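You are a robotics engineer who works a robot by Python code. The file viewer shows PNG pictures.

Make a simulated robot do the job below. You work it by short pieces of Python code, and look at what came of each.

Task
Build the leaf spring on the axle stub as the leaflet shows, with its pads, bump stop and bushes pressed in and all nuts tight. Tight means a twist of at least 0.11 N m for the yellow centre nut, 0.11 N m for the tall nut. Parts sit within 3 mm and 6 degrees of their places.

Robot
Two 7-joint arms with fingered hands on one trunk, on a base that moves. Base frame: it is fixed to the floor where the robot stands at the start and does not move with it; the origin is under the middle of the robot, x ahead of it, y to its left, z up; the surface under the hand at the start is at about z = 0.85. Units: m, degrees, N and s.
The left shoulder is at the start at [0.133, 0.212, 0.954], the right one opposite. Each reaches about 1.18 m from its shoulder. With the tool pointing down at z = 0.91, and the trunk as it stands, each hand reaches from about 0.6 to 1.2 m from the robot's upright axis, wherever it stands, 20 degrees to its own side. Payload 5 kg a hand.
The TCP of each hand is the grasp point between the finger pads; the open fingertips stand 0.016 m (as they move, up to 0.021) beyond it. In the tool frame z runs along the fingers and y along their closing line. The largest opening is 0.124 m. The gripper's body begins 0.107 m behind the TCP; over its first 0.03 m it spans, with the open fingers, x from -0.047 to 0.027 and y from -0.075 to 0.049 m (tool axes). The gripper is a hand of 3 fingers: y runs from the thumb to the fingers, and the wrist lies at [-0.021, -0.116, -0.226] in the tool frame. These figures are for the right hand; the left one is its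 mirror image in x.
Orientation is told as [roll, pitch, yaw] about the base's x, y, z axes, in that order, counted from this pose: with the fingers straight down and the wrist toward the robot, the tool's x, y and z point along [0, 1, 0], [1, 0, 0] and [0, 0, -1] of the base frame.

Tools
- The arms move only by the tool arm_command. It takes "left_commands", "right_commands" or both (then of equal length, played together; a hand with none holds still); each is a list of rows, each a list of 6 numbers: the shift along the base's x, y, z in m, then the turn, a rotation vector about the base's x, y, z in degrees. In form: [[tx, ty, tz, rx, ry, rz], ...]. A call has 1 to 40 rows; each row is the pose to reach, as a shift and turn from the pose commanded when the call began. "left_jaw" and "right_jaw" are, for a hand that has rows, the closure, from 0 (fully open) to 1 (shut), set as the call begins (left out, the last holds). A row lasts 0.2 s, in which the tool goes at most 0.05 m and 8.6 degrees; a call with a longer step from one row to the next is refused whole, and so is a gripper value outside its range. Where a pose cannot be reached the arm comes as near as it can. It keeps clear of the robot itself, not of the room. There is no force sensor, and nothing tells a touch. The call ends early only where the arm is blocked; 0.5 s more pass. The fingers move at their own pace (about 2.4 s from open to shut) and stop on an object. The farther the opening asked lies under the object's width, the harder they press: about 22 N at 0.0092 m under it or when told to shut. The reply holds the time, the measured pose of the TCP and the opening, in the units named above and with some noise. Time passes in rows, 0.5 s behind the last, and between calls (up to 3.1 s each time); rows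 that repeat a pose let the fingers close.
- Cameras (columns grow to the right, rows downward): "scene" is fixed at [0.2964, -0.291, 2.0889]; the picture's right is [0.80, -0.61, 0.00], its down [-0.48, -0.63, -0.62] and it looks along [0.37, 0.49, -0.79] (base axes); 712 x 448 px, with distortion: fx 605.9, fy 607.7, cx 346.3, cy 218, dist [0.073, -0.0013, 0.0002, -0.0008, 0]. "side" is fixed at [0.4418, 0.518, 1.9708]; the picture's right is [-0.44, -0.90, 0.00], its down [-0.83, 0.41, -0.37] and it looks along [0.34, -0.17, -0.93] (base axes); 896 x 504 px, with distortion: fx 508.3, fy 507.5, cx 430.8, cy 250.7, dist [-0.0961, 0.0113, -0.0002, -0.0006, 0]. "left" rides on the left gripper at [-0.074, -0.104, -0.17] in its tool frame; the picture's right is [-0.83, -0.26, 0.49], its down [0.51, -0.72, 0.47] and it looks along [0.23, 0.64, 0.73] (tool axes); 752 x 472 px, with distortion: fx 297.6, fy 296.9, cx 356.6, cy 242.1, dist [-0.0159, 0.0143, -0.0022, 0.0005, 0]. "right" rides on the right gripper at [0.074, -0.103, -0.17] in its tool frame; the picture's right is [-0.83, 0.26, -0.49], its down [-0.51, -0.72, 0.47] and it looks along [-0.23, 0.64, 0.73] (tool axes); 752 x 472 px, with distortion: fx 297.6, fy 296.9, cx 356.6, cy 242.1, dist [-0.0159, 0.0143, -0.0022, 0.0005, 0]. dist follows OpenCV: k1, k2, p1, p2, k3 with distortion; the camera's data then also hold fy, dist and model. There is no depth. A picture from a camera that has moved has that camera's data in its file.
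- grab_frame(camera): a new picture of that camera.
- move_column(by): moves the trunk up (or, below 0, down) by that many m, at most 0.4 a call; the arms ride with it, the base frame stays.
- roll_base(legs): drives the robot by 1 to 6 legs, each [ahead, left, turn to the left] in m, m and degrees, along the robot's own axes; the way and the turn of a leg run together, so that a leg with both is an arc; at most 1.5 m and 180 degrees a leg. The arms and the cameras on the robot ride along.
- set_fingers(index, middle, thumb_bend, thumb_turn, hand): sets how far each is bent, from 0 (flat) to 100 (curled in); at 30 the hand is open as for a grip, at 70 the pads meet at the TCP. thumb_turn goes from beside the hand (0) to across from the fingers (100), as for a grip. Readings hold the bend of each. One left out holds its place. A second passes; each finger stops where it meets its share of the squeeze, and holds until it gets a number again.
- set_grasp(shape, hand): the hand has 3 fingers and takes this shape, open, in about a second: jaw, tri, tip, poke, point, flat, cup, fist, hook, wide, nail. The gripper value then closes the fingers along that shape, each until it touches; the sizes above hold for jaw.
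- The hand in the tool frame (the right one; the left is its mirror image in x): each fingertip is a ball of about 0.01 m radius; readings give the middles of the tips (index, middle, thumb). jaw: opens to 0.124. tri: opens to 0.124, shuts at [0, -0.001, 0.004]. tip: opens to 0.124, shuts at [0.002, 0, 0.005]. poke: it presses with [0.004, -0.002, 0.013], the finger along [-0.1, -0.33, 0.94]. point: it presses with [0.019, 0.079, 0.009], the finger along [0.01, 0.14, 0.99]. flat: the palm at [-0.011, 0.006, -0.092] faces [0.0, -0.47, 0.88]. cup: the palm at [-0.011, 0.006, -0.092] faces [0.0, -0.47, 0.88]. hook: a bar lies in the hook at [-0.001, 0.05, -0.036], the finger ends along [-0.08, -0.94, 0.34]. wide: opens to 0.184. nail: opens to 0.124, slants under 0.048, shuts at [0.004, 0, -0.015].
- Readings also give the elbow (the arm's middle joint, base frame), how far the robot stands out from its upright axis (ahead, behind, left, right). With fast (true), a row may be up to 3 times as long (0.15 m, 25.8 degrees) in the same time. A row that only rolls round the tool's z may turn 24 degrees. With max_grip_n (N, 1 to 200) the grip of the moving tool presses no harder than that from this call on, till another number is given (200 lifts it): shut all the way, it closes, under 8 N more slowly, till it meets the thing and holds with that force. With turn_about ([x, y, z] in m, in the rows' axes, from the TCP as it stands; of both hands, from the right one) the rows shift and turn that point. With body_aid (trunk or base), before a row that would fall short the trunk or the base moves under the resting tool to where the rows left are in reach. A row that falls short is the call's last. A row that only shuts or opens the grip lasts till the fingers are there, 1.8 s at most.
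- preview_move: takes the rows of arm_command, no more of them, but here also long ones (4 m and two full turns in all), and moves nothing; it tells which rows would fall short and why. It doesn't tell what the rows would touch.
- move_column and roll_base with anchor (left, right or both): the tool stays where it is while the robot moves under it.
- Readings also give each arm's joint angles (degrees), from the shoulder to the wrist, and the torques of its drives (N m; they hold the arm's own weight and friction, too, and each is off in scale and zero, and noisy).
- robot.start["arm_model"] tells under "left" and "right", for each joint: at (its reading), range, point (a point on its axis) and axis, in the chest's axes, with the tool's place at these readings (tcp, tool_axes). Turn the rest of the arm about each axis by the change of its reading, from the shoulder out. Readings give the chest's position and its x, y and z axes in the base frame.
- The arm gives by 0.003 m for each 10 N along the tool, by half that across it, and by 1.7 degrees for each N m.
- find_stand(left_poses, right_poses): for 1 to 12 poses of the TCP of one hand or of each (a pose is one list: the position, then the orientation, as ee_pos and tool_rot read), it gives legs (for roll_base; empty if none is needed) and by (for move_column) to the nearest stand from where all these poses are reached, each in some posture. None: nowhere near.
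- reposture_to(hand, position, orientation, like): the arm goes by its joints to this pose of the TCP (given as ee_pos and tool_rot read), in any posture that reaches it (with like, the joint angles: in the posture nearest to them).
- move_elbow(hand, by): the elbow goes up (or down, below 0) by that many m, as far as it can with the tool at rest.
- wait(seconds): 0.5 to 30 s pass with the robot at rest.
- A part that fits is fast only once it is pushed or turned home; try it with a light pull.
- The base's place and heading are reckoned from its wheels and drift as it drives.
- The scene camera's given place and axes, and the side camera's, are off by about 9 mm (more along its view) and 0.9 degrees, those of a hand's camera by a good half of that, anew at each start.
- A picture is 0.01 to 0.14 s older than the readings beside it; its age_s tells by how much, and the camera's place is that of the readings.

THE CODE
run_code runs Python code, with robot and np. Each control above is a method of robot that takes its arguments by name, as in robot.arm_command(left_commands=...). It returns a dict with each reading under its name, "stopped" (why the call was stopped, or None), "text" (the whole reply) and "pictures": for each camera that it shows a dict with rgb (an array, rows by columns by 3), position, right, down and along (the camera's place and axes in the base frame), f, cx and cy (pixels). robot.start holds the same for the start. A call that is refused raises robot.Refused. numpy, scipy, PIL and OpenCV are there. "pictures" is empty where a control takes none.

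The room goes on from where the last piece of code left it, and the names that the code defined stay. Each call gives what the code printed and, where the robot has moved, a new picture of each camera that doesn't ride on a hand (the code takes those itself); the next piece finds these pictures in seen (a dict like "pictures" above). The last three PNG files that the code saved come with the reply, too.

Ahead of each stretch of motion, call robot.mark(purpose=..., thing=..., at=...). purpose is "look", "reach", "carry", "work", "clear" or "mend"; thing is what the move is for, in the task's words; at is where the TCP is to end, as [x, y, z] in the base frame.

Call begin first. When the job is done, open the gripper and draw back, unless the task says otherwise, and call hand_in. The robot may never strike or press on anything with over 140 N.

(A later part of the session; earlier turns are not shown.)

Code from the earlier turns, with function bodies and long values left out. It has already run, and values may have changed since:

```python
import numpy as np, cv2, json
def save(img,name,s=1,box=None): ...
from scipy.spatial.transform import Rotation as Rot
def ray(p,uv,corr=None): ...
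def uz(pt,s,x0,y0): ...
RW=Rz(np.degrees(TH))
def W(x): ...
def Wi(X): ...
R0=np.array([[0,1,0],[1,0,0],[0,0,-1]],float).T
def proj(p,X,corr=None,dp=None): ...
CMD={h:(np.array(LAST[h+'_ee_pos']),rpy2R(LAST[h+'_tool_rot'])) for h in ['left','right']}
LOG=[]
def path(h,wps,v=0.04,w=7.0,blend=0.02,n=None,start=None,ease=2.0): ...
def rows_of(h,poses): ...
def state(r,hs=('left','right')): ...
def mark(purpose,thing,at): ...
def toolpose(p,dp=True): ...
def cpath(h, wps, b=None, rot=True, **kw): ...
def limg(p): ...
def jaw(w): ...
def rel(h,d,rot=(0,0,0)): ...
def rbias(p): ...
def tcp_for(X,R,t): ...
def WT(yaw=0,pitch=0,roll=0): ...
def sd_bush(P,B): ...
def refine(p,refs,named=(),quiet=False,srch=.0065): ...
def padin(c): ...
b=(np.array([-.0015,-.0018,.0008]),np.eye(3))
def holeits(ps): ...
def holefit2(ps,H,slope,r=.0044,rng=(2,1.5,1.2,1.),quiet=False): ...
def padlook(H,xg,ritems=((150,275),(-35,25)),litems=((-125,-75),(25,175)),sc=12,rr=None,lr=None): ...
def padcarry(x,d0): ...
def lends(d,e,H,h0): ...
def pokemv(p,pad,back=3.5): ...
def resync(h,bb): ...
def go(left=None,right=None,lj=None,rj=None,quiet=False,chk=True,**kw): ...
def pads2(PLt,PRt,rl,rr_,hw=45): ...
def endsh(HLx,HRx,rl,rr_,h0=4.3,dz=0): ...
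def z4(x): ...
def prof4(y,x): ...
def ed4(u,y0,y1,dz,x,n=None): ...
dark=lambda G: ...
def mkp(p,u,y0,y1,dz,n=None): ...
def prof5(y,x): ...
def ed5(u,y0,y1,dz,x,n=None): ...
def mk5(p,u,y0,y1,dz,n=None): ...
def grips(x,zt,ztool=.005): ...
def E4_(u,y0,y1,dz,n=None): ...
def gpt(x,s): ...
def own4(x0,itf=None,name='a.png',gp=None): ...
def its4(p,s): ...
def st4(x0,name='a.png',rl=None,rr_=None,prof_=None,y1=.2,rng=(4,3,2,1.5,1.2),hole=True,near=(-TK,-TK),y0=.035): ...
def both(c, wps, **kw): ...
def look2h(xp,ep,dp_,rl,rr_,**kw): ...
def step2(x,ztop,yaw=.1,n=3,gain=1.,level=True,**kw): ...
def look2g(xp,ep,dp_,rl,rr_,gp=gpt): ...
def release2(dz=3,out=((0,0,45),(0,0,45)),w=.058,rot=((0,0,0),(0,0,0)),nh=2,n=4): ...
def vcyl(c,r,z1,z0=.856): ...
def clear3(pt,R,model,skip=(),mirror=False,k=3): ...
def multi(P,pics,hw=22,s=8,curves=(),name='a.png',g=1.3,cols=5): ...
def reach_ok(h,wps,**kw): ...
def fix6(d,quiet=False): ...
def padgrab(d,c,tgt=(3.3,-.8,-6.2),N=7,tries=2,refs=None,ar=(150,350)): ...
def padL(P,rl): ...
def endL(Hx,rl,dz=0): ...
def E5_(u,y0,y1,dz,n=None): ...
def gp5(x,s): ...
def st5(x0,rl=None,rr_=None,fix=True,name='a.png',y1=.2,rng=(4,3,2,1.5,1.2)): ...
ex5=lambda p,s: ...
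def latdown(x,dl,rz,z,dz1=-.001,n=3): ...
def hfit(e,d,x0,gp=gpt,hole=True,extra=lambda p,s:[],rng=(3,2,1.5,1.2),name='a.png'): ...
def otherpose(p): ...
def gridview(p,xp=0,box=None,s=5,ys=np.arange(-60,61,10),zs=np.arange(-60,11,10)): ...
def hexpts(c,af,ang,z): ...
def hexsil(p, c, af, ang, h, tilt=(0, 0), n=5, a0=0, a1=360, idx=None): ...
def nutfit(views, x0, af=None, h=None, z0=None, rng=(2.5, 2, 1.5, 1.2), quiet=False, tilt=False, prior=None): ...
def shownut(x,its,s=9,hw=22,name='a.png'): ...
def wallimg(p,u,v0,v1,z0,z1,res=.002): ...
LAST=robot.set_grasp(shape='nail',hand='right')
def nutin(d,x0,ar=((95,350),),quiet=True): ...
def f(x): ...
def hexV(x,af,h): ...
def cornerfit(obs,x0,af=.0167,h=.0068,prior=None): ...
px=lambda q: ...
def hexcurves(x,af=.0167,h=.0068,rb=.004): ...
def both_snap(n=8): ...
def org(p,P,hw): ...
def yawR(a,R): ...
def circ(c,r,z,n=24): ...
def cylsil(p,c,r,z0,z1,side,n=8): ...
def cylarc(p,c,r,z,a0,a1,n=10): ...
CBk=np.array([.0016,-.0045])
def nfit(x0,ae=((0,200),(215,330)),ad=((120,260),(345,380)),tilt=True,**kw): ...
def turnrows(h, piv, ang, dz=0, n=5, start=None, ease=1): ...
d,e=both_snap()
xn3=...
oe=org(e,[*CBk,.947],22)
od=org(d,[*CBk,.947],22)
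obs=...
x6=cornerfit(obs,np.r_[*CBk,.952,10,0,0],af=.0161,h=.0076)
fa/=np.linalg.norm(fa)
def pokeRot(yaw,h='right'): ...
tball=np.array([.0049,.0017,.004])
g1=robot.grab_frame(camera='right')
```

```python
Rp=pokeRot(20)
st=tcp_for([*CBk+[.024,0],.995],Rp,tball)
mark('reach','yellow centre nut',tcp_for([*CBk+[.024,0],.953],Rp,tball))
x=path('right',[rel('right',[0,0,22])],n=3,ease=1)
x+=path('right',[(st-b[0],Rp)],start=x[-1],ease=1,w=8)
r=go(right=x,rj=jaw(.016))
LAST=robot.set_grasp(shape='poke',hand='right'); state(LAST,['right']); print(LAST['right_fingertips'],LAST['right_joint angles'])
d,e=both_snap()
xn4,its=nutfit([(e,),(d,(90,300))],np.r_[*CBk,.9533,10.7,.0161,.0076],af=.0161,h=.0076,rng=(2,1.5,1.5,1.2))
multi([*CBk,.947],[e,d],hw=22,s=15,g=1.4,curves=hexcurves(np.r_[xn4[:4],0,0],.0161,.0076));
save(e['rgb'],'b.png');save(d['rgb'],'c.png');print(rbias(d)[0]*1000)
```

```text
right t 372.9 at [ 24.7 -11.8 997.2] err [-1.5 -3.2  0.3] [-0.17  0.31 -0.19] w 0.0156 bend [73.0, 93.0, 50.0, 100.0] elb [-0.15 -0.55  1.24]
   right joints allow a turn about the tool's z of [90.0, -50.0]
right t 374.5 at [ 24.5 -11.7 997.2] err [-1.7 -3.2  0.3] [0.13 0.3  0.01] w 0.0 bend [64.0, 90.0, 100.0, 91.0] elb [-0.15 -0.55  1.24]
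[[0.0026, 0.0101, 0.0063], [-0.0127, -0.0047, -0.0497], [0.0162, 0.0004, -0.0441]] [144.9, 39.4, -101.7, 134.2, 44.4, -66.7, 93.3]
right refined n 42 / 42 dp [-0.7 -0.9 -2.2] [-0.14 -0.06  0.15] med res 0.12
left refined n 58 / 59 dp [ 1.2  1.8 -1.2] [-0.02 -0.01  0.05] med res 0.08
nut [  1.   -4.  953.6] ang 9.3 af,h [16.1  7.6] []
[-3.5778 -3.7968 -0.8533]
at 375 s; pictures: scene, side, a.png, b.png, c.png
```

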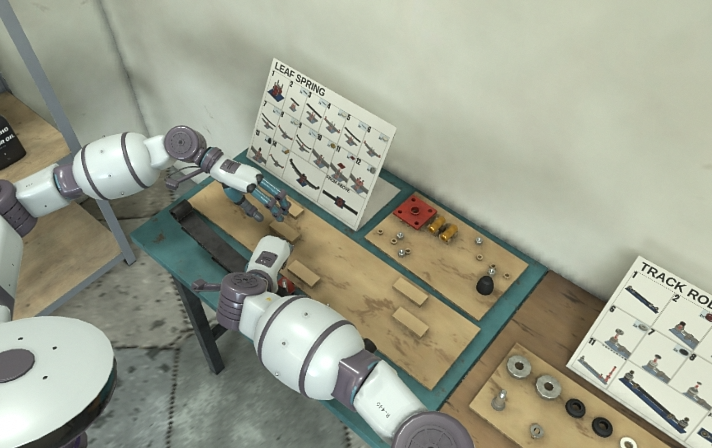

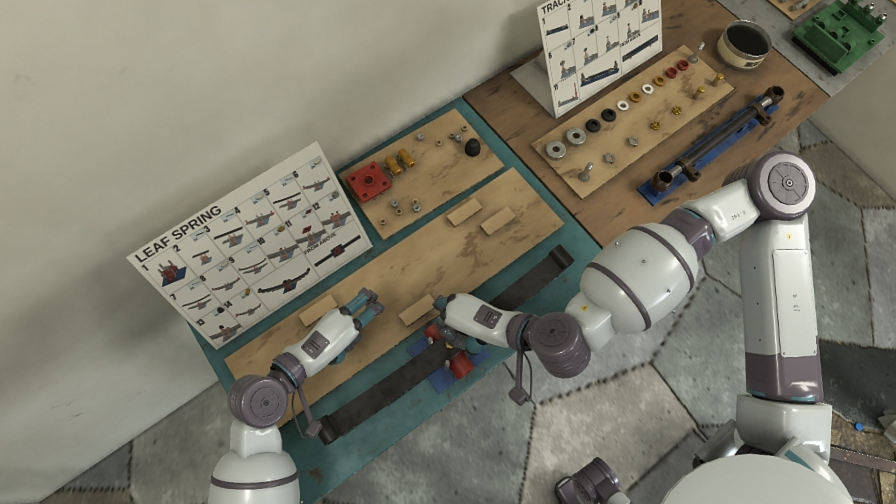

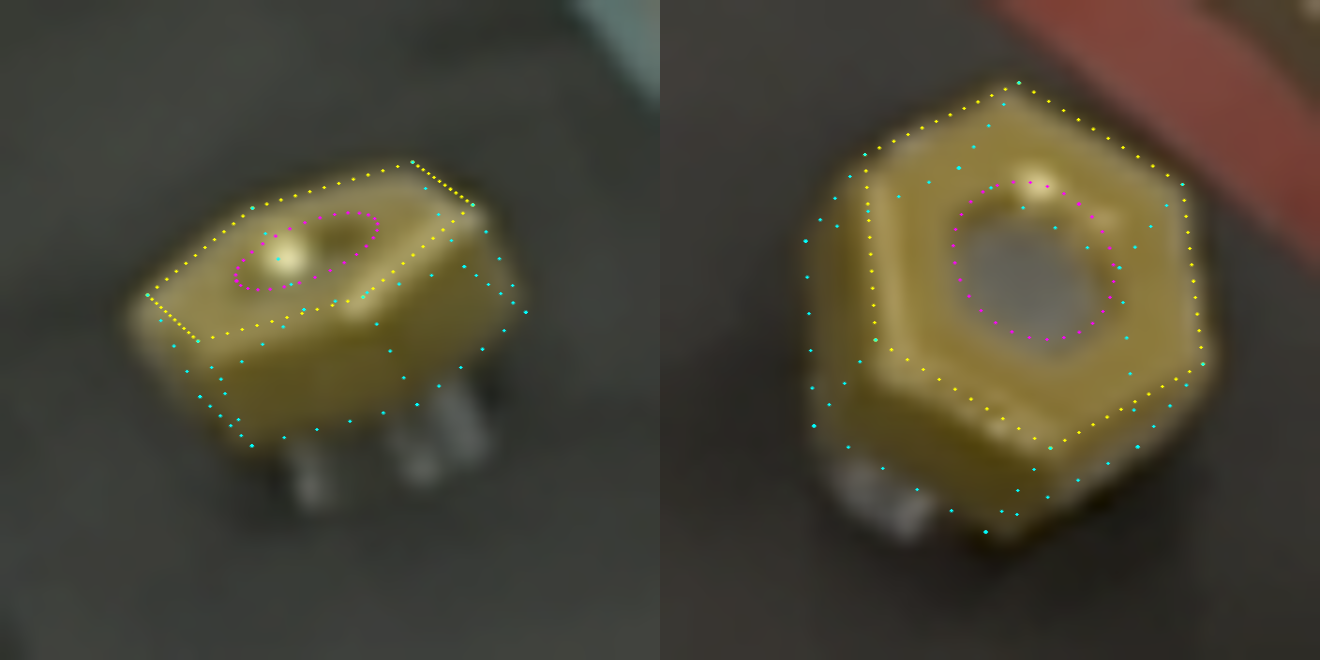

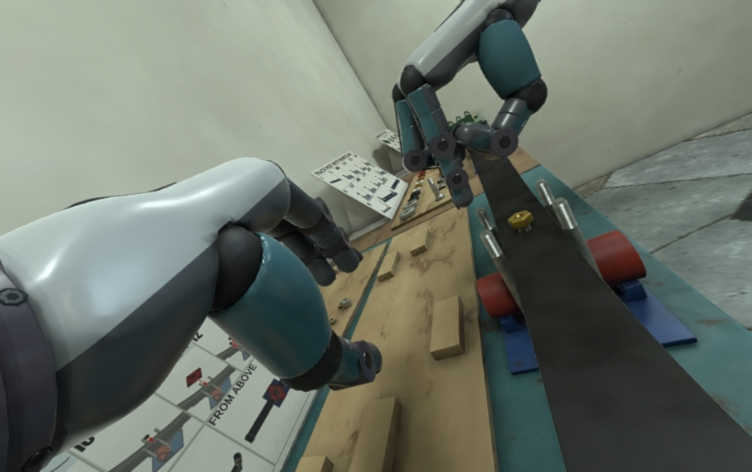

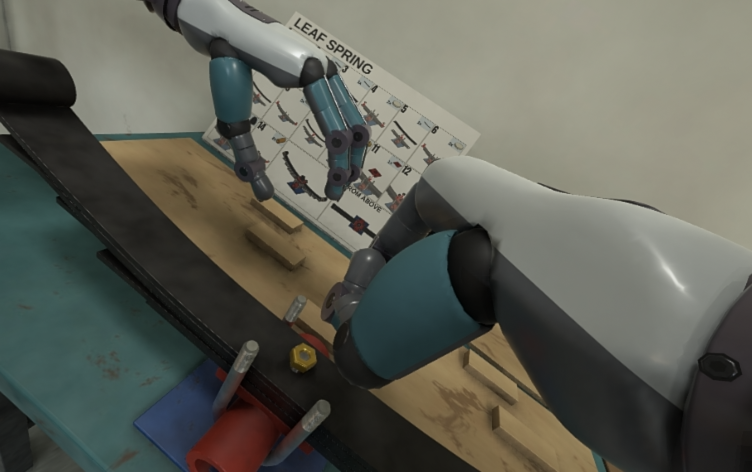

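```python
D21,E21=d,e
print(len(LOG),type(LOG[-1]))
k=0
for L in LOG:
    rr=L if isinstance(L,dict) else [q for q in L if isinstance(q,dict)][0]
    if rr.get('right_shape')=='poke' and k<8: print(rr['clock'],rr['right_fingertips'][0],rr['right_bend']);k+=1
pos,R=toolpose(d)
def ballc(p,X,r=.0105,n=30):
    t,_=ray(p,np.array([p['cx'],p['cy']]));v=X-t;v/=np.linalg.norm(v);a=np.cross(v,[0,0,1]);a/=np.linalg.norm(a);b2=np.cross(v,a);an=np.linspace(0,2*np.pi,n)
    return X+r*(np.outer(np.cos(an),a)+np.outer(np.sin(an),b2))
multi(Wi(pos)+[0,0,.02],[e],hw=60,s=8,g=1.4,curves=[ballc(e,pos+R@tball),ballc(e,pos+R@np.array(LAST['right_fingertips'][0]))]);
```

```text
205 <class 'tuple'>
at 375 s; pictures: a.png
```

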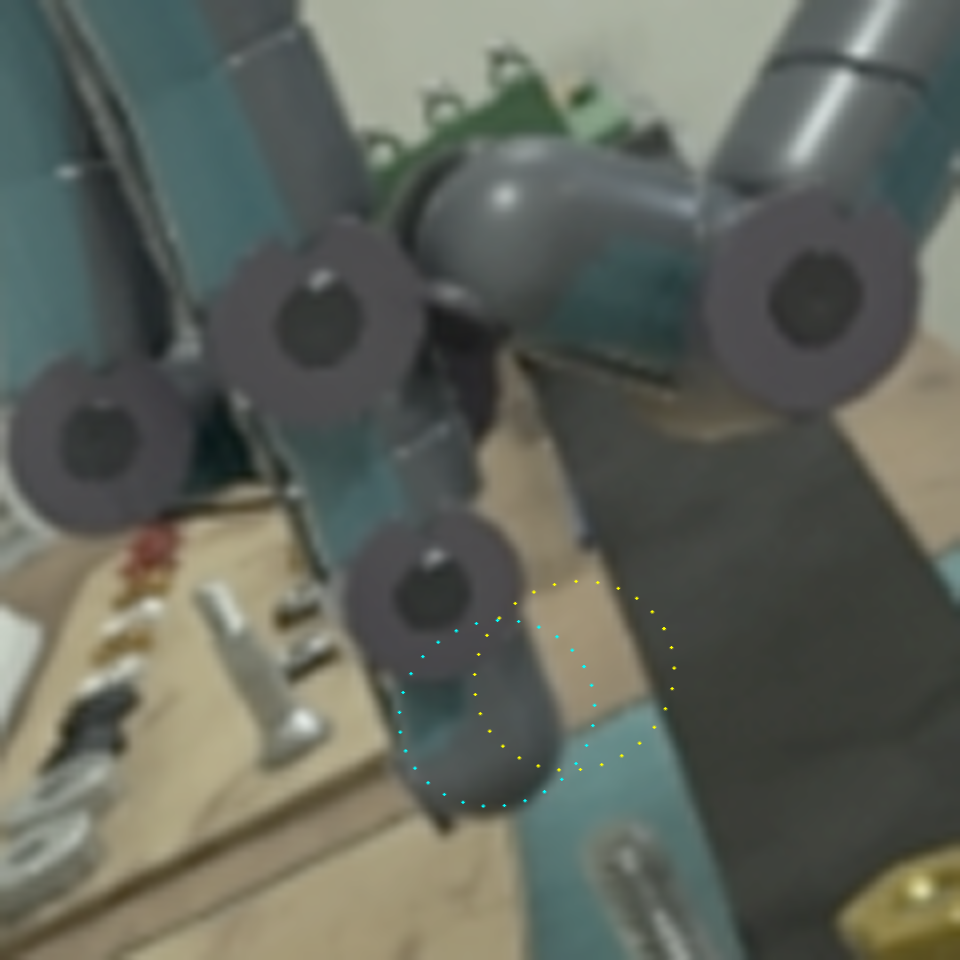

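```python
print([type(q) for q in LOG[-1]], str(LOG[-1])[:600])
pk=[(k,v) for k,v in globals().items() if isinstance(v,dict) and 'rd' in v and isinstance(v['rd'],dict) and v['rd'].get('right_shape')=='poke']
for k,v in pk: print(k,v['rd']['clock'],v['rd']['right_fingertips'],v['rd']['right_bend'])
print(LAST['text'])
```

```text
[<class 'dict'>, <class 'dict'>] ({'left': (array([0.7109, 0.5316, 0.9947]), array([[ 0.9037,  0.3508,  0.2456],
       [ 0.4283, -0.7402, -0.5183],
       [ 0.    ,  0.5736, -0.8192]])), 'right': (array([0.6342, 0.397 , 0.9969]), array([[-0.5031,  0.8308,  0.2381],
       [ 0.8584,  0.4486,  0.2488],
       [ 0.0999,  0.3296, -0.9388]]))}, {'stopped': None, 'text': "clock: 372.9\nleft_ee_pos: [0.7097, 0.5301, 0.9932]\nleft_tool_rot: [-0.1, -35.0, -64.7]\nleft_gripper_width: 0.0577\nleft_shape: jaw\nleft_bend: [51.0, 51.0, 51.0, 100.0]\nleft_fingertips: [[-0.0073, 0.0391, 0.0044], [0.0143, 0.0384, 0.0046], [-0.0004, -0.0398, 
d 374.5 [[0.0026, 0.0101, 0.0063], [-0.0127, -0.0047, -0.0497], [0.0162, 0.0004, -0.0441]] [64.0, 90.0, 100.0, 91.0]
D5 253.0 [[0.0046, 0.0011, 0.0048], [-0.0135, -0.0041, -0.0567], [0.0079, -0.0049, -0.0501]] [71.0, 93.0, 100.0, 100.0]
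E5 253.0 [[0.0046, 0.0011, 0.0048], [-0.0135, -0.0041, -0.0567], [0.0079, -0.0049, -0.0501]] [71.0, 93.0, 100.0, 100.0]
e 374.5 [[0.0026, 0.0101, 0.0063], [-0.0127, -0.0047, -0.0497], [0.0162, 0.0004, -0.0441]] [64.0, 90.0, 100.0, 91.0]
Bd 156.2 [[0.0027, 0.0094, 0.0056], [-0.0138, -0.0034, -0.0538], [0.0161, -0.0001, -0.0449]] [65.0, 91.0, 100.0, 91.0]
Be 156.2 [[0.0027, 0.0094, 0.0056], [-0.0138, -0.0034, -0.0538], [0.0161, -0.0001, -0.0449]] [65.0, 91.0, 100.0, 91.0]
D21 374.5 [[0.0026, 0.0101, 0.0063], [-0.0127, -0.0047, -0.0497], [0.0162, 0.0004, -0.0441]] [64.0, 90.0, 100.0, 91.0]
E21 374.5 [[0.0026, 0.0101, 0.0063], [-0.0127, -0.0047, -0.0497], [0.0162, 0.0004, -0.0441]] [64.0, 90.0, 100.0, 91.0]
clock: 374.5
left_ee_pos: [0.7096, 0.53, 0.9933]
left_tool_rot: [-0.1, -35.0, -64.7]
left_gripper_width: 0.0577
left_shape: jaw
left_bend: [51.0, 51.0, 51.0, 100.0]
left_fingertips: [[-0.0073, 0.0391, 0.0044], [0.0143, 0.0384, 0.0046], [-0.0004, -0.0398, 0.0035]]
left_joint angles: [102.1, 61.6, -59.5, 101.3, 134.3, -48.9, -55.2]
left_joint torques: [34.5, 9.17, 17.17, 1.2, 0.95, 0.99, 0.11]
left_elbow: [0.2281, 0.8983, 1.0266]
right_ee_pos: [0.6331, 0.3936, 0.9972]
right_tool_rot: [6.3, -19.0, 28.3]
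right_gripper_width: 0.0
right_shape: poke
right_bend: [64.0, 90.0, 100.0, 91.0]
right_fingertips: [[0.0026, 0.0101, 0.0063], [-0.0127, -0.0047, -0.0497], [0.0162, 0.0004, -0.0441]]
right_joint angles: [144.9, 39.4, -101.7, 134.2, 44.4, -66.7, 93.3]
right_joint torques: [29.28, -0.16, 19.2, -8.76, -1.45, -0.28, -0.32]
right_elbow: [0.5551, -0.1648, 1.237]
trunk travel left (down, up): [-0.297, 0.266]
robot x, y, heading: [0.0033, 0.2276, 10.6]
stands out: [0.784, 0.294, 0.709, 0.57]
chest position: [0.0855, 0.2419, 1.1207]
chest axes: [[0.8054, 0.1493, -0.5736], [-0.1822, 0.9833, 0.0], [0.564, 0.1045, 0.8191]]
at 375 s; pictures: none, as the robot has not moved
```

```python
d,e=both_snap()
pos,R=toolpose(d)
multi(Wi(pos)+[0,0,.02],[e],hw=60,s=8,g=1.4,curves=[ballc(e,pos+R@tball),ballc(e,pos+R@np.array(LAST['right_fingertips'][0]))]);
for c_,L in LOG:
    if L.get('right_shape')=='poke': print(L['clock'],L['right_fingertips'][0],L['right_bend'])
```

```text
right refined n 40 / 40 dp [-0.7 -0.8 -2.1] [-0.15 -0.05  0.14] med res 0.11
left refined n 57 / 58 dp [ 1.2  1.8 -1.2] [-0.02 -0.01  0.06] med res 0.07
158.3 [0.0036, 0.0035, 0.0033] [70.0, 93.0, 100.0, 100.0]
160.2 [0.0058, 0.0012, 0.0042] [71.0, 93.0, 100.0, 100.0]
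247.9 [0.0034, 0.0018, 0.0041] [71.0, 93.0, 100.0, 100.0]
249.0 [0.0052, 0.0006, 0.0046] [71.0, 93.0, 100.0, 100.0]
250.8 [0.0042, 0.0006, 0.0042] [71.0, 93.0, 100.0, 100.0]
253.0 [0.0046, 0.0011, 0.0048] [71.0, 93.0, 100.0, 100.0]
at 375 s; pictures: a.png
```

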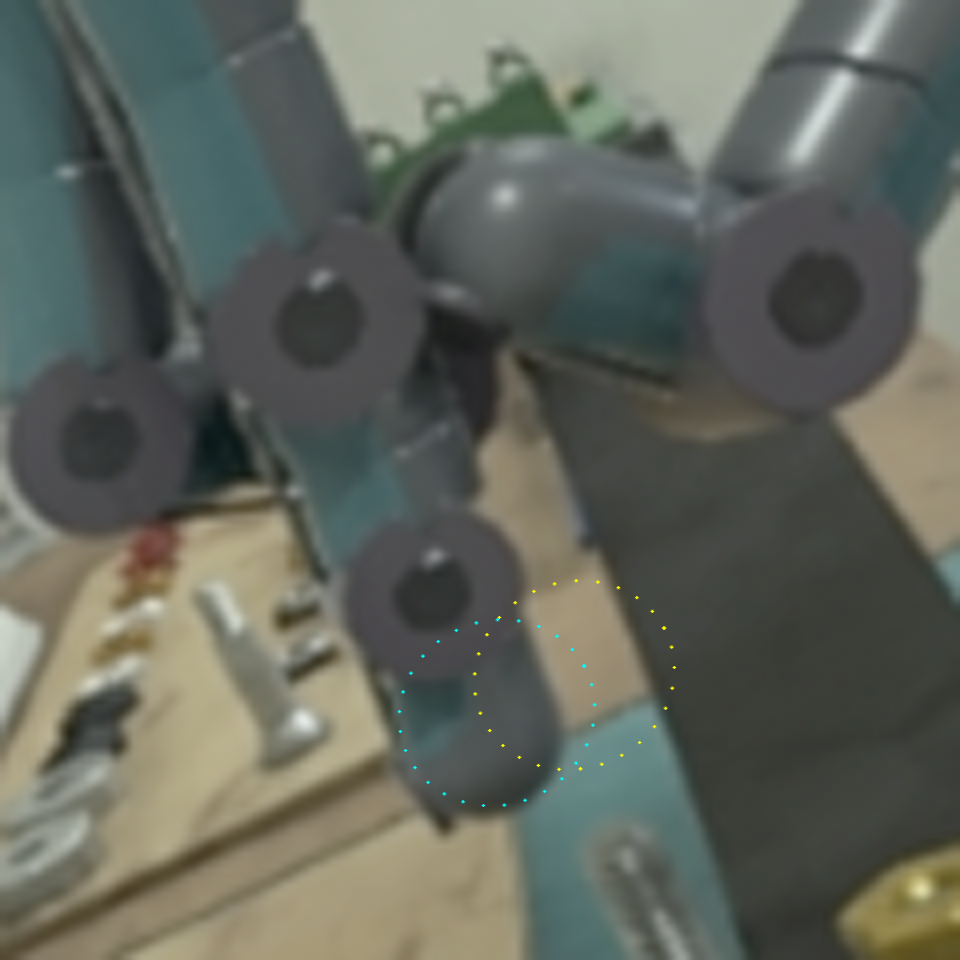

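```python
bb=rbias(d)
pt=tcp_for([*CBk+[.024,0],.954],Rp,tball)
r=go(right=cpath('right',[(pt,Rp)],b=bb,n=6,ease=1.5),rj=1,max_grip_n=200)
print(LAST['right_fingertips'],LAST['right_joint torques'])
d,e=both_snap();pos,R=toolpose(d);print(Wi(pos+R@tball)*1000,rbias(d)[0]*1000)
multi([.012,-.004,.965],[e,d],hw=48,s=7,g=1.4,curves=lambda p:[ballc(p,pos+R@tball,.0095)]);
```

```text
right t 376.2 at [ 24.7  -9.7 957.5] err [-3.5 -3.   0. ] [ 0.   -0.14  0.15] w 0.0 bend [71.0, 93.0, 100.0, 100.0] elb [-0.14 -0.54  1.21]
   right joints allow a turn about the tool's z of [90.0, -50.0]
[[0.0039, 0.0008, 0.0037], [-0.0124, -0.0041, -0.0572], [0.0076, -0.0039, -0.05]] [29.8, 0.73, 18.28, -7.45, -1.52, -0.17, -0.29]
right refined n 24 / 24 dp [-2.3  0.2 -3.1] [-0.14 -0.09  0.07] med res 0.2
left refined n 56 / 57 dp [ 1.   1.8 -1. ] [ 0.01 -0.01  0.07] med res 0.08
[ 25.8131  -3.9562 953.1549] [-3.4288 -3.1768 -1.6115]
at 376 s; pictures: scene, side, a.png
```

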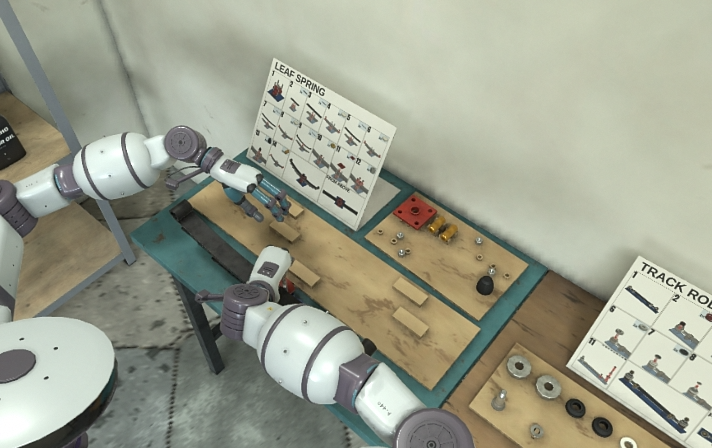

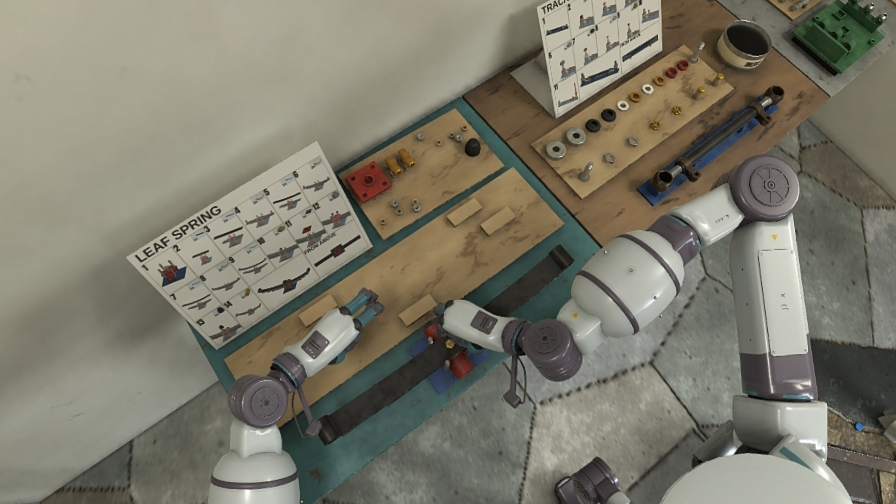

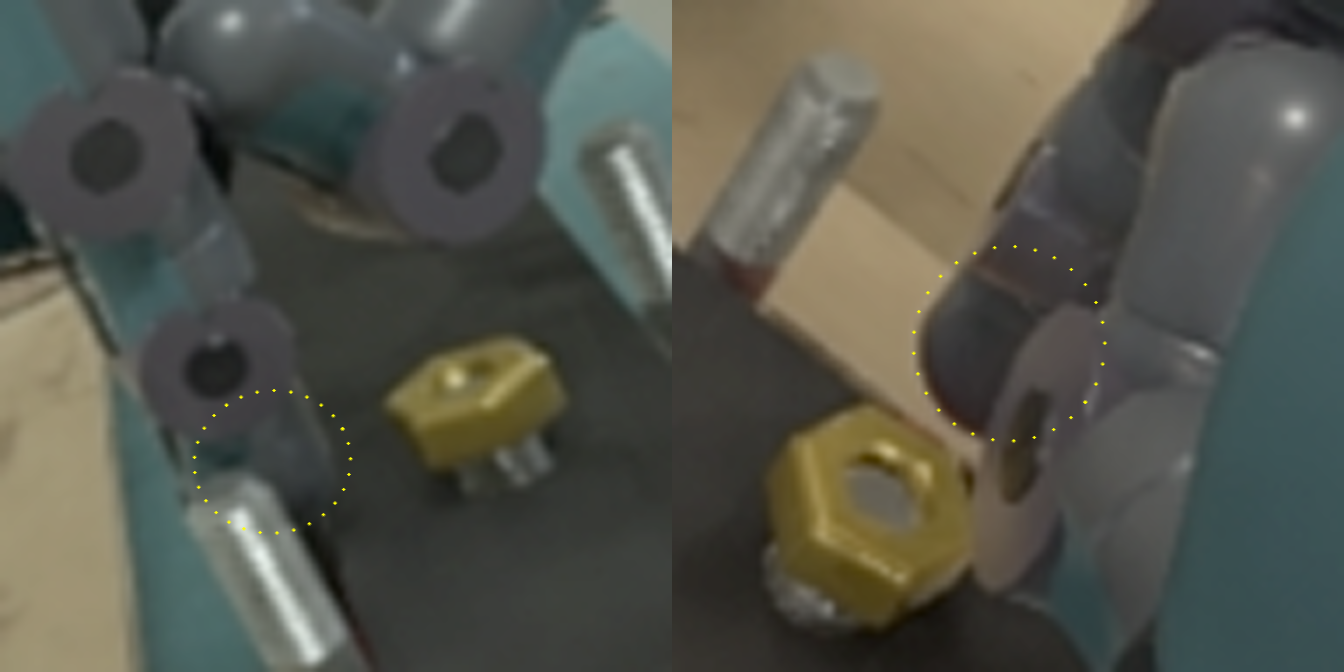

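```python
tball=np.array([.0049,.0027,.004])
ball0=Wi(pos+R@tball); cmd0=Wi(CMD['right'][0]); off=cmd0-ball0  # command = ball + off
tq0=np.array(LAST['right_joint torques'])
def orbit(c,ths,rs,zs,off,R):
    return [(W(np.array([c[0]+r_*np.cos(np.radians(t)),c[1]+r_*np.sin(np.radians(t)),z])+off),R) for t,r_,z in zip(ths,rs,zs)]
ths=-22.5*np.arange(1,19)+10
rs=np.interp(np.arange(18),[0,1,2],[.021,.017,.0155]); zs=np.linspace(.953,.9515,18)
mark('work','yellow centre nut',Wi(orbit(CBk,ths,rs,zs,off,CMD['right'][1])[-1][0]))
r=go(right=orbit(CBk,ths,rs,zs,off,CMD['right'][1]))
print(LAST['right_fingertips'][0],np.array(LAST['right_joint torques'])-tq0)
d,e=both_snap();pos,R=toolpose(d);bl_=Wi(pos+R@tball);print(bl_*1000,np.linalg.norm(bl_[:2]-CBk)*1000)
multi([*CBk,.947],[e,d],hw=22,s=15,g=1.4,curves=hexcurves(np.r_[*CBk,.9533,10.7,0,0],.0161,.0076));
multi([.002,-.004,.96],[e,d],hw=48,s=7,g=1.4,name='b.png');
```

```text
right t 380.2 at [ 13.7 -20.4 953.8] err [-2.1 -4.  -1.7] [ 0.   -0.14 -0.05] w 0.0 bend [70.0, 93.0, 100.0, 100.0] elb [-0.15 -0.55  1.21]
   right joints allow a turn about the tool's z of [90.0, -60.0]
[0.0036, 0.0019, 0.0036] [-1.55 -1.16 -1.65  1.61  0.76  0.16 -0.23]
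right refined n 18 / 18 dp [-1.2 -0.5 -2.3] [-0.04 -0.08  0.03] med res 0.23
left refined n 54 / 55 dp [ 1.1  1.8 -1. ] [-0.   -0.01  0.06] med res 0.07
[ 13.7593 -13.2359 951.1655] 14.972134004777432
at 380 s; pictures: scene, side, a.png, b.png
```

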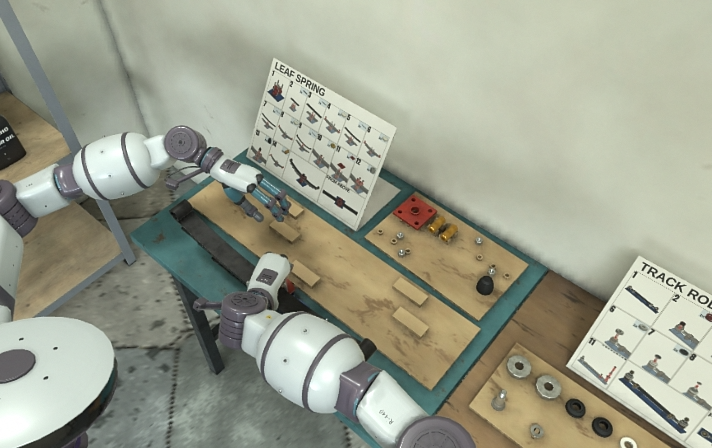

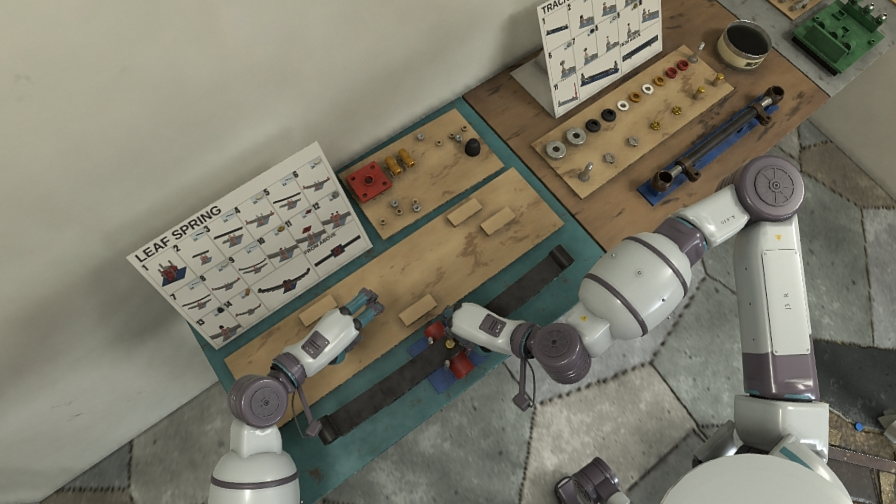

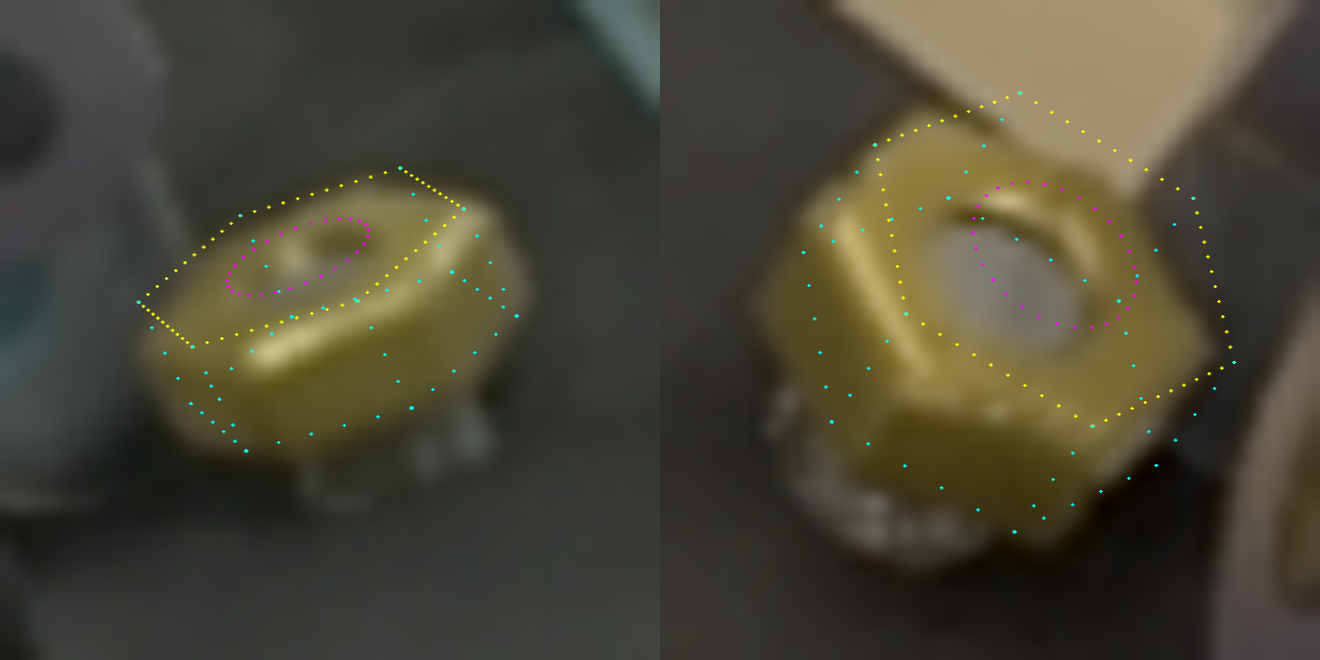

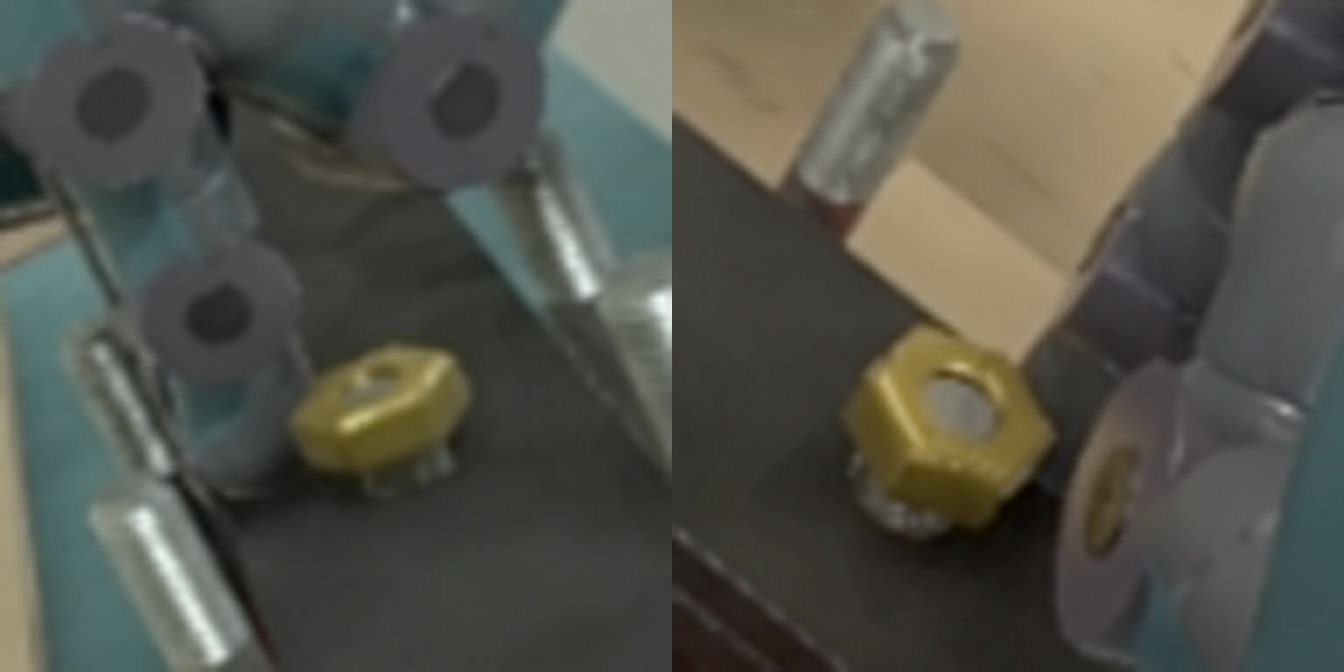

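```python
D22,E22=d,e
def nz(z0,ae=((0,130),(250,360)),ad=((60,280),),c=None,af=.0161,h=.0076,show=True):
    c=CBk if c is None else c;best=[]
    for a0 in range(0,60,10):
      for dz in (0,-.0015,-.003):
        x,it=nutfit([(e,*ae),(d,*ad)],np.r_[c,z0+dz,a0,af,h],af=af,h=h,rng=(2,1.5,1.5,1.2),quiet=True,prior=lambda x:[(x[0]-c[0])/.0005,(x[1]-c[1])/.0005])
        sc=[]
        for p,fn in it:
            uv=proj(p,fn(x));t=np.gradient(uv,axis=0);t/=np.linalg.norm(t,axis=1)[:,None];n=np.c_[t[:,1],-t[:,0]]
            I=[cv2.remap(limg(p),(uv+s*n)[:,0:1].astype(np.float32),(uv+s*n)[:,1:2].astype(np.float32),cv2.INTER_CUBIC) for s in(-.7,.7)]
            sc+=list(np.linalg.norm((I[0]-I[1]).reshape(len(uv),-1),axis=1))
        best.append((np.mean(np.sqrt(sc)),x))
    best.sort(key=lambda a:-a[0]);x=best[0][1];print('nut',np.round(x[:3]*1000,1),round(x[3]%60,1),[round(float(q[0]),2) for q in best[:8]])
    if show: multi([*c,x[2]-h/2],[e,d],hw=22,s=15,g=1.4,curves=hexcurves(np.r_[x[:4],0,0],af,h))
    return x
xq=nz(.953)
AM=robot.start['arm_model']['right']
def jac(rd,h='right'):
    A=robot.start['arm_model'][h];q=np.radians(np.array(rd[h+'_joint angles'])-A['at']);R=np.eye(3);t=np.zeros(3);ax=[];pt=[]
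    for i in range(7):
        a=R@np.array(A['axis'][i]);p=R@np.array(A['point'][i])+t;ax.append(a);pt.append(p)
        Q=Rot.from_rotvec(a*q[i]).as_matrix();R=Q@R;t=Q@(t-p)+p
    tcp=R@np.array(A['tcp'])+t;C=np.array(rd['chest axes']).T
    J=np.array([np.r_[RW.T@C@np.cross(a,tcp-p),RW.T@C@a] for a,p in zip(ax,pt)])
    return J
J=jac(LAST);print(np.round(J,2))
dt=np.array(LAST['right_joint torques'])-tq0
wts=1/np.array([1,1,.7,.7,.2,.2,.1])
print('force by hand',np.linalg.lstsq(J[:,:3]*wts[:,None],dt*wts,rcond=None)[0])
```

```text
nut [  0.7  -3.6 952.6] 22.4 [1.62, 1.61, 1.61, 1.6, 1.6, 1.59, 1.59, 1.59]
[[ 0.15  0.    0.54  0.   -1.   -0.  ]
 [ 0.24 -0.47  0.07  0.28  0.   -0.96]
 [ 0.04  0.23  0.53  0.74 -0.64  0.22]
 [-0.57  0.13 -0.1  -0.12  0.19  0.97]
 [-0.15 -0.05 -0.16 -0.08  0.98 -0.2 ]
 [-0.12  0.22  0.02  0.5   0.21  0.84]
 [-0.    0.04  0.02  0.77  0.34 -0.55]]
force by hand [-2.5314 -0.676  -2.57  ]
at 380 s; pictures: a.png
```

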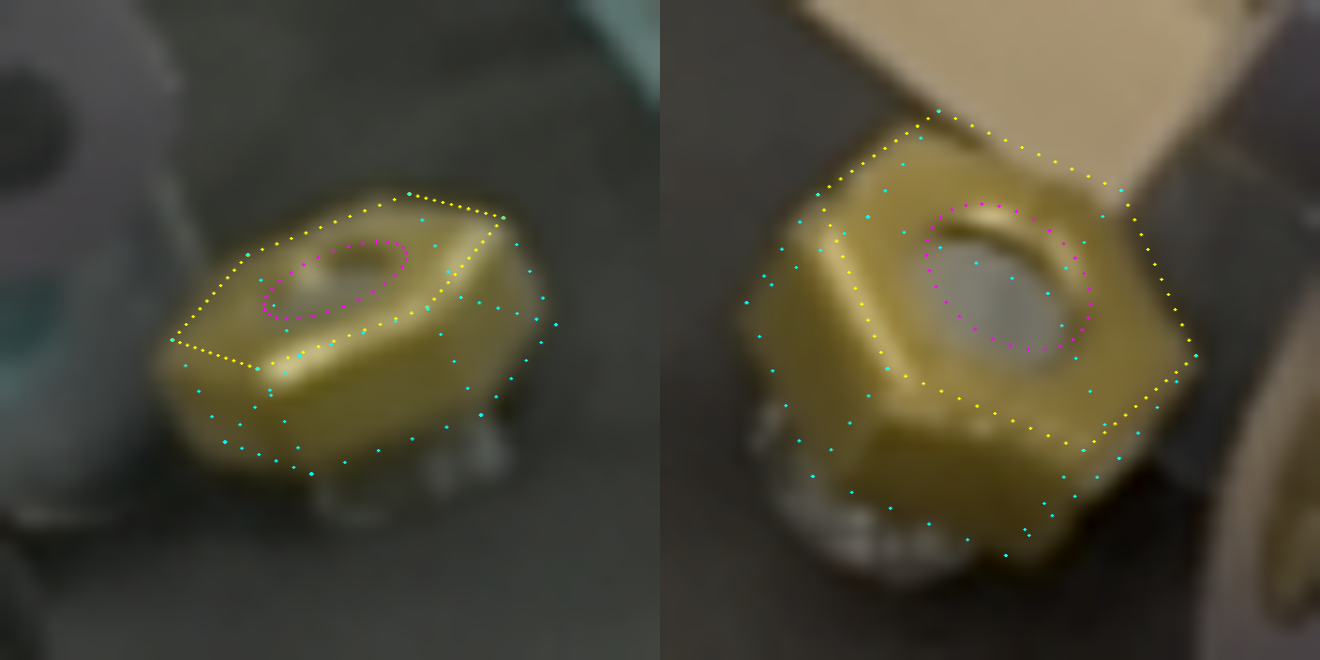

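```python
th=ths[-1]
ths=th-22.5*np.arange(1,33); rs=np.interp(np.arange(32),[0,2],[.0148,.0135]); zs=np.linspace(.9515,.950,32)
r=go(right=orbit(CBk,ths,rs,zs,off,CMD['right'][1]))
def force(tq0,h='right',rd=None):
    rd=rd or LAST;J=jac(rd,h);dt=np.array(rd[h+'_joint torques'])-tq0
    return np.round(np.linalg.lstsq(J[:,:3]*wts[:,None],dt*wts,rcond=None)[0],1)
print(LAST['right_fingertips'][0],force(tq0))
d,e=both_snap();pos,R=toolpose(d);bl_=Wi(pos+R@tball);print(bl_*1000,np.linalg.norm(bl_[:2]-CBk)*1000)
xq=nz(.951)
multi([.002,-.004,.96],[e,d],hw=48,s=7,g=1.4,name='b.png');
```

```text
right t 387.1 at [ 13.8 -15.5 954.2] err [-0.4 -0.3  0.2] [-0.03 -0.04 -0.05] w 0.0 bend [69.0, 93.0, 100.0, 100.0] elb [-0.14 -0.55  1.21]
   right joints allow a turn about the tool's z of [90.0, -60.0]
[0.0041, 0.0042, 0.0049] [-3.9 -3.7 -1.4]
right refined n 20 / 20 dp [-0.6 -1.2 -2.6] [-0.11 -0.16  0.11] med res 0.32
left refined n 52 / 53 dp [ 0.9  1.8 -1. ] [-0.   -0.    0.06] med res 0.07
[ 13.6941  -9.3898 950.1902] 13.045261349143875
nut [  0.4  -3.9 950.3] 10.9 [1.53, 1.52, 1.52, 1.51, 1.51, 1.49, 1.48, 1.48]
at 387 s; pictures: scene, side, a.png, b.png
```

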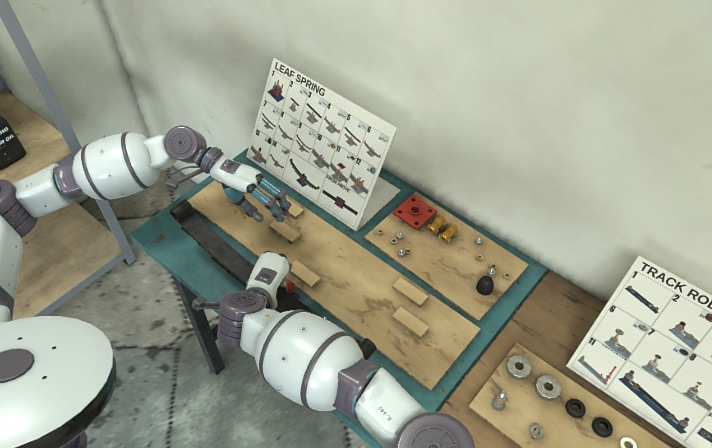

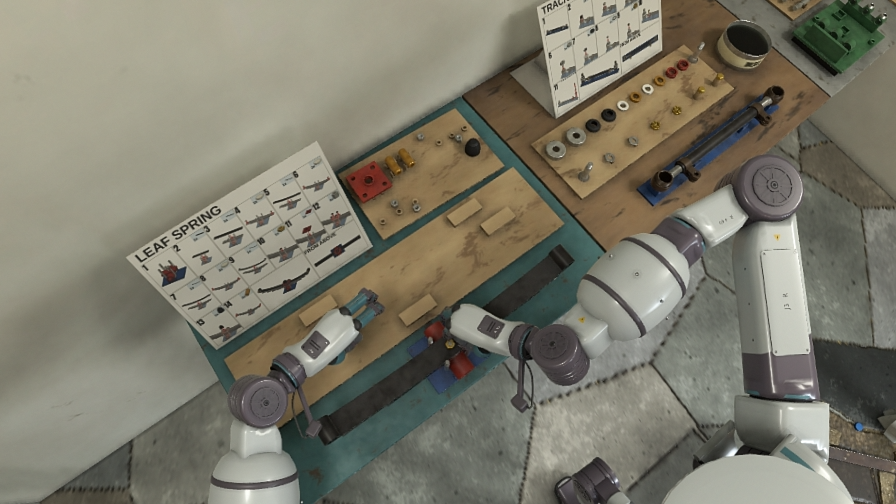

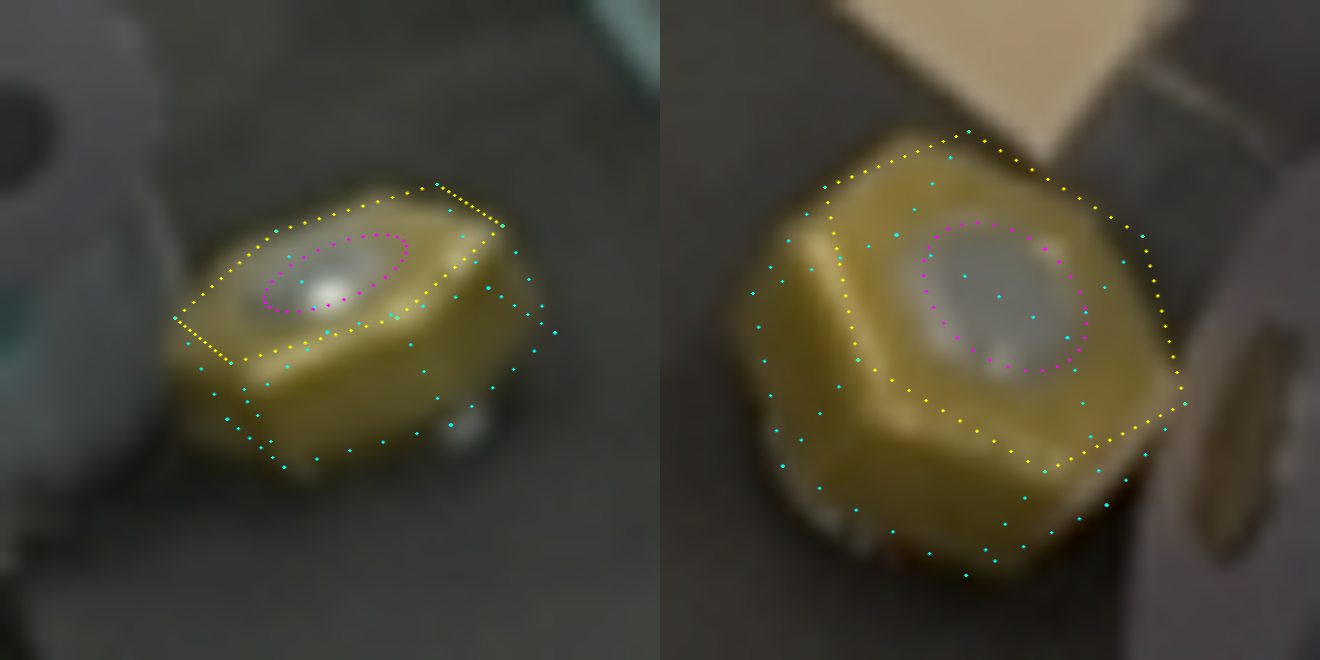

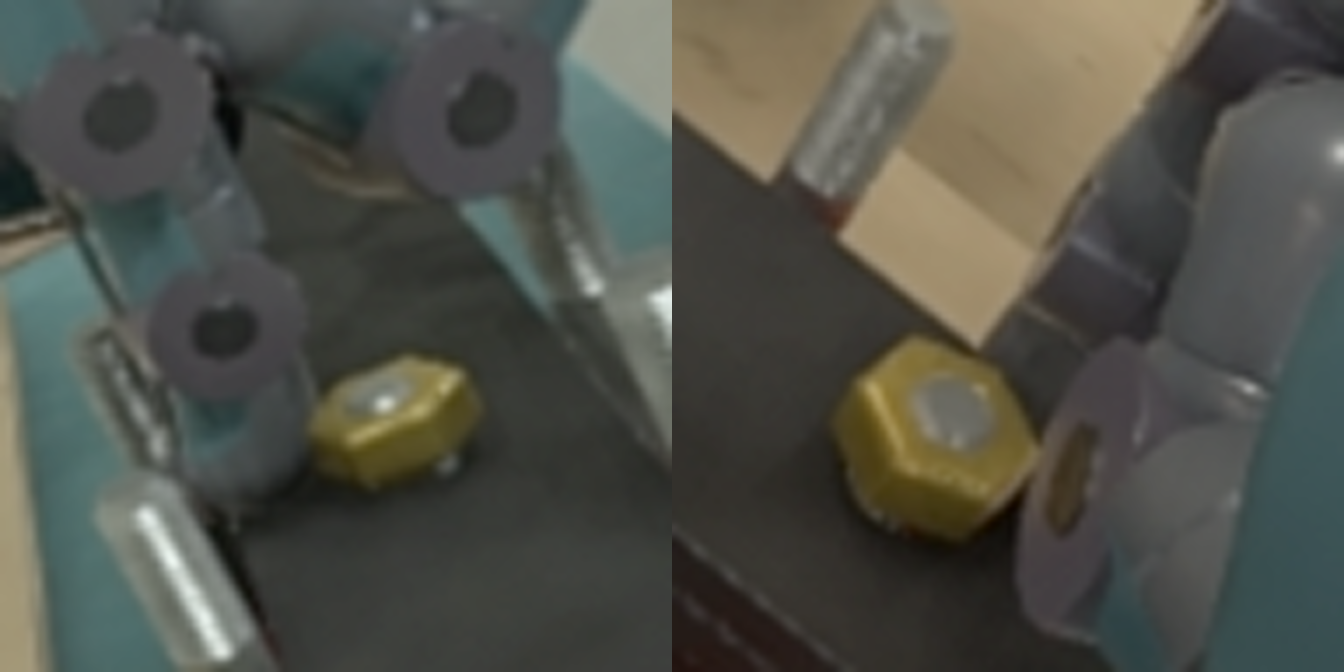

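```python
th=ths[-1]
ths=th-27*np.arange(1,41); rs=np.linspace(.0134,.0128,40); zs=np.interp(np.arange(40),[0,20],[.950,.9492])
r=go(right=orbit(CBk,ths,rs,zs,off,CMD['right'][1]))
print(LAST['right_fingertips'][0],force(tq0))
d,e=both_snap();pos,R=toolpose(d);bl_=Wi(pos+R@tball);print(bl_*1000,np.linalg.norm(bl_[:2]-CBk)*1000)
xq=nz(.9485)
multi([.002,-.004,.96],[e,d],hw=48,s=7,g=1.4,name='b.png');
```

```text
right t 395.6 at [ 11.6 -20.9 954.7] err [-2.  -6.   1.5] [0.3  0.49 0.11] w 0.0 bend [65.0, 93.0, 100.0, 100.0] elb [-0.15 -0.55  1.21]
   right joints allow a turn about the tool's z of [90.0, -60.0]
[0.0034, 0.0116, 0.0066] [-0.9  1.  -4.7]
right refined n 17 / 17 dp [-2.1 -1.6 -1.9] [-0.05 -0.1  -0.04] med res 0.3
left refined n 57 / 59 dp [-1.1  0.5 -0.5] [ 0.01  0.03 -0.05] med res 0.09
[ 11.5656 -15.7222 951.8224] 15.008300871114601
nut [  0.7  -4.1 947.9] 59.1 [1.6, 1.6, 1.6, 1.6, 1.6, 1.6, 1.6, 1.59]
at 396 s; pictures: scene, side, a.png, b.png
```

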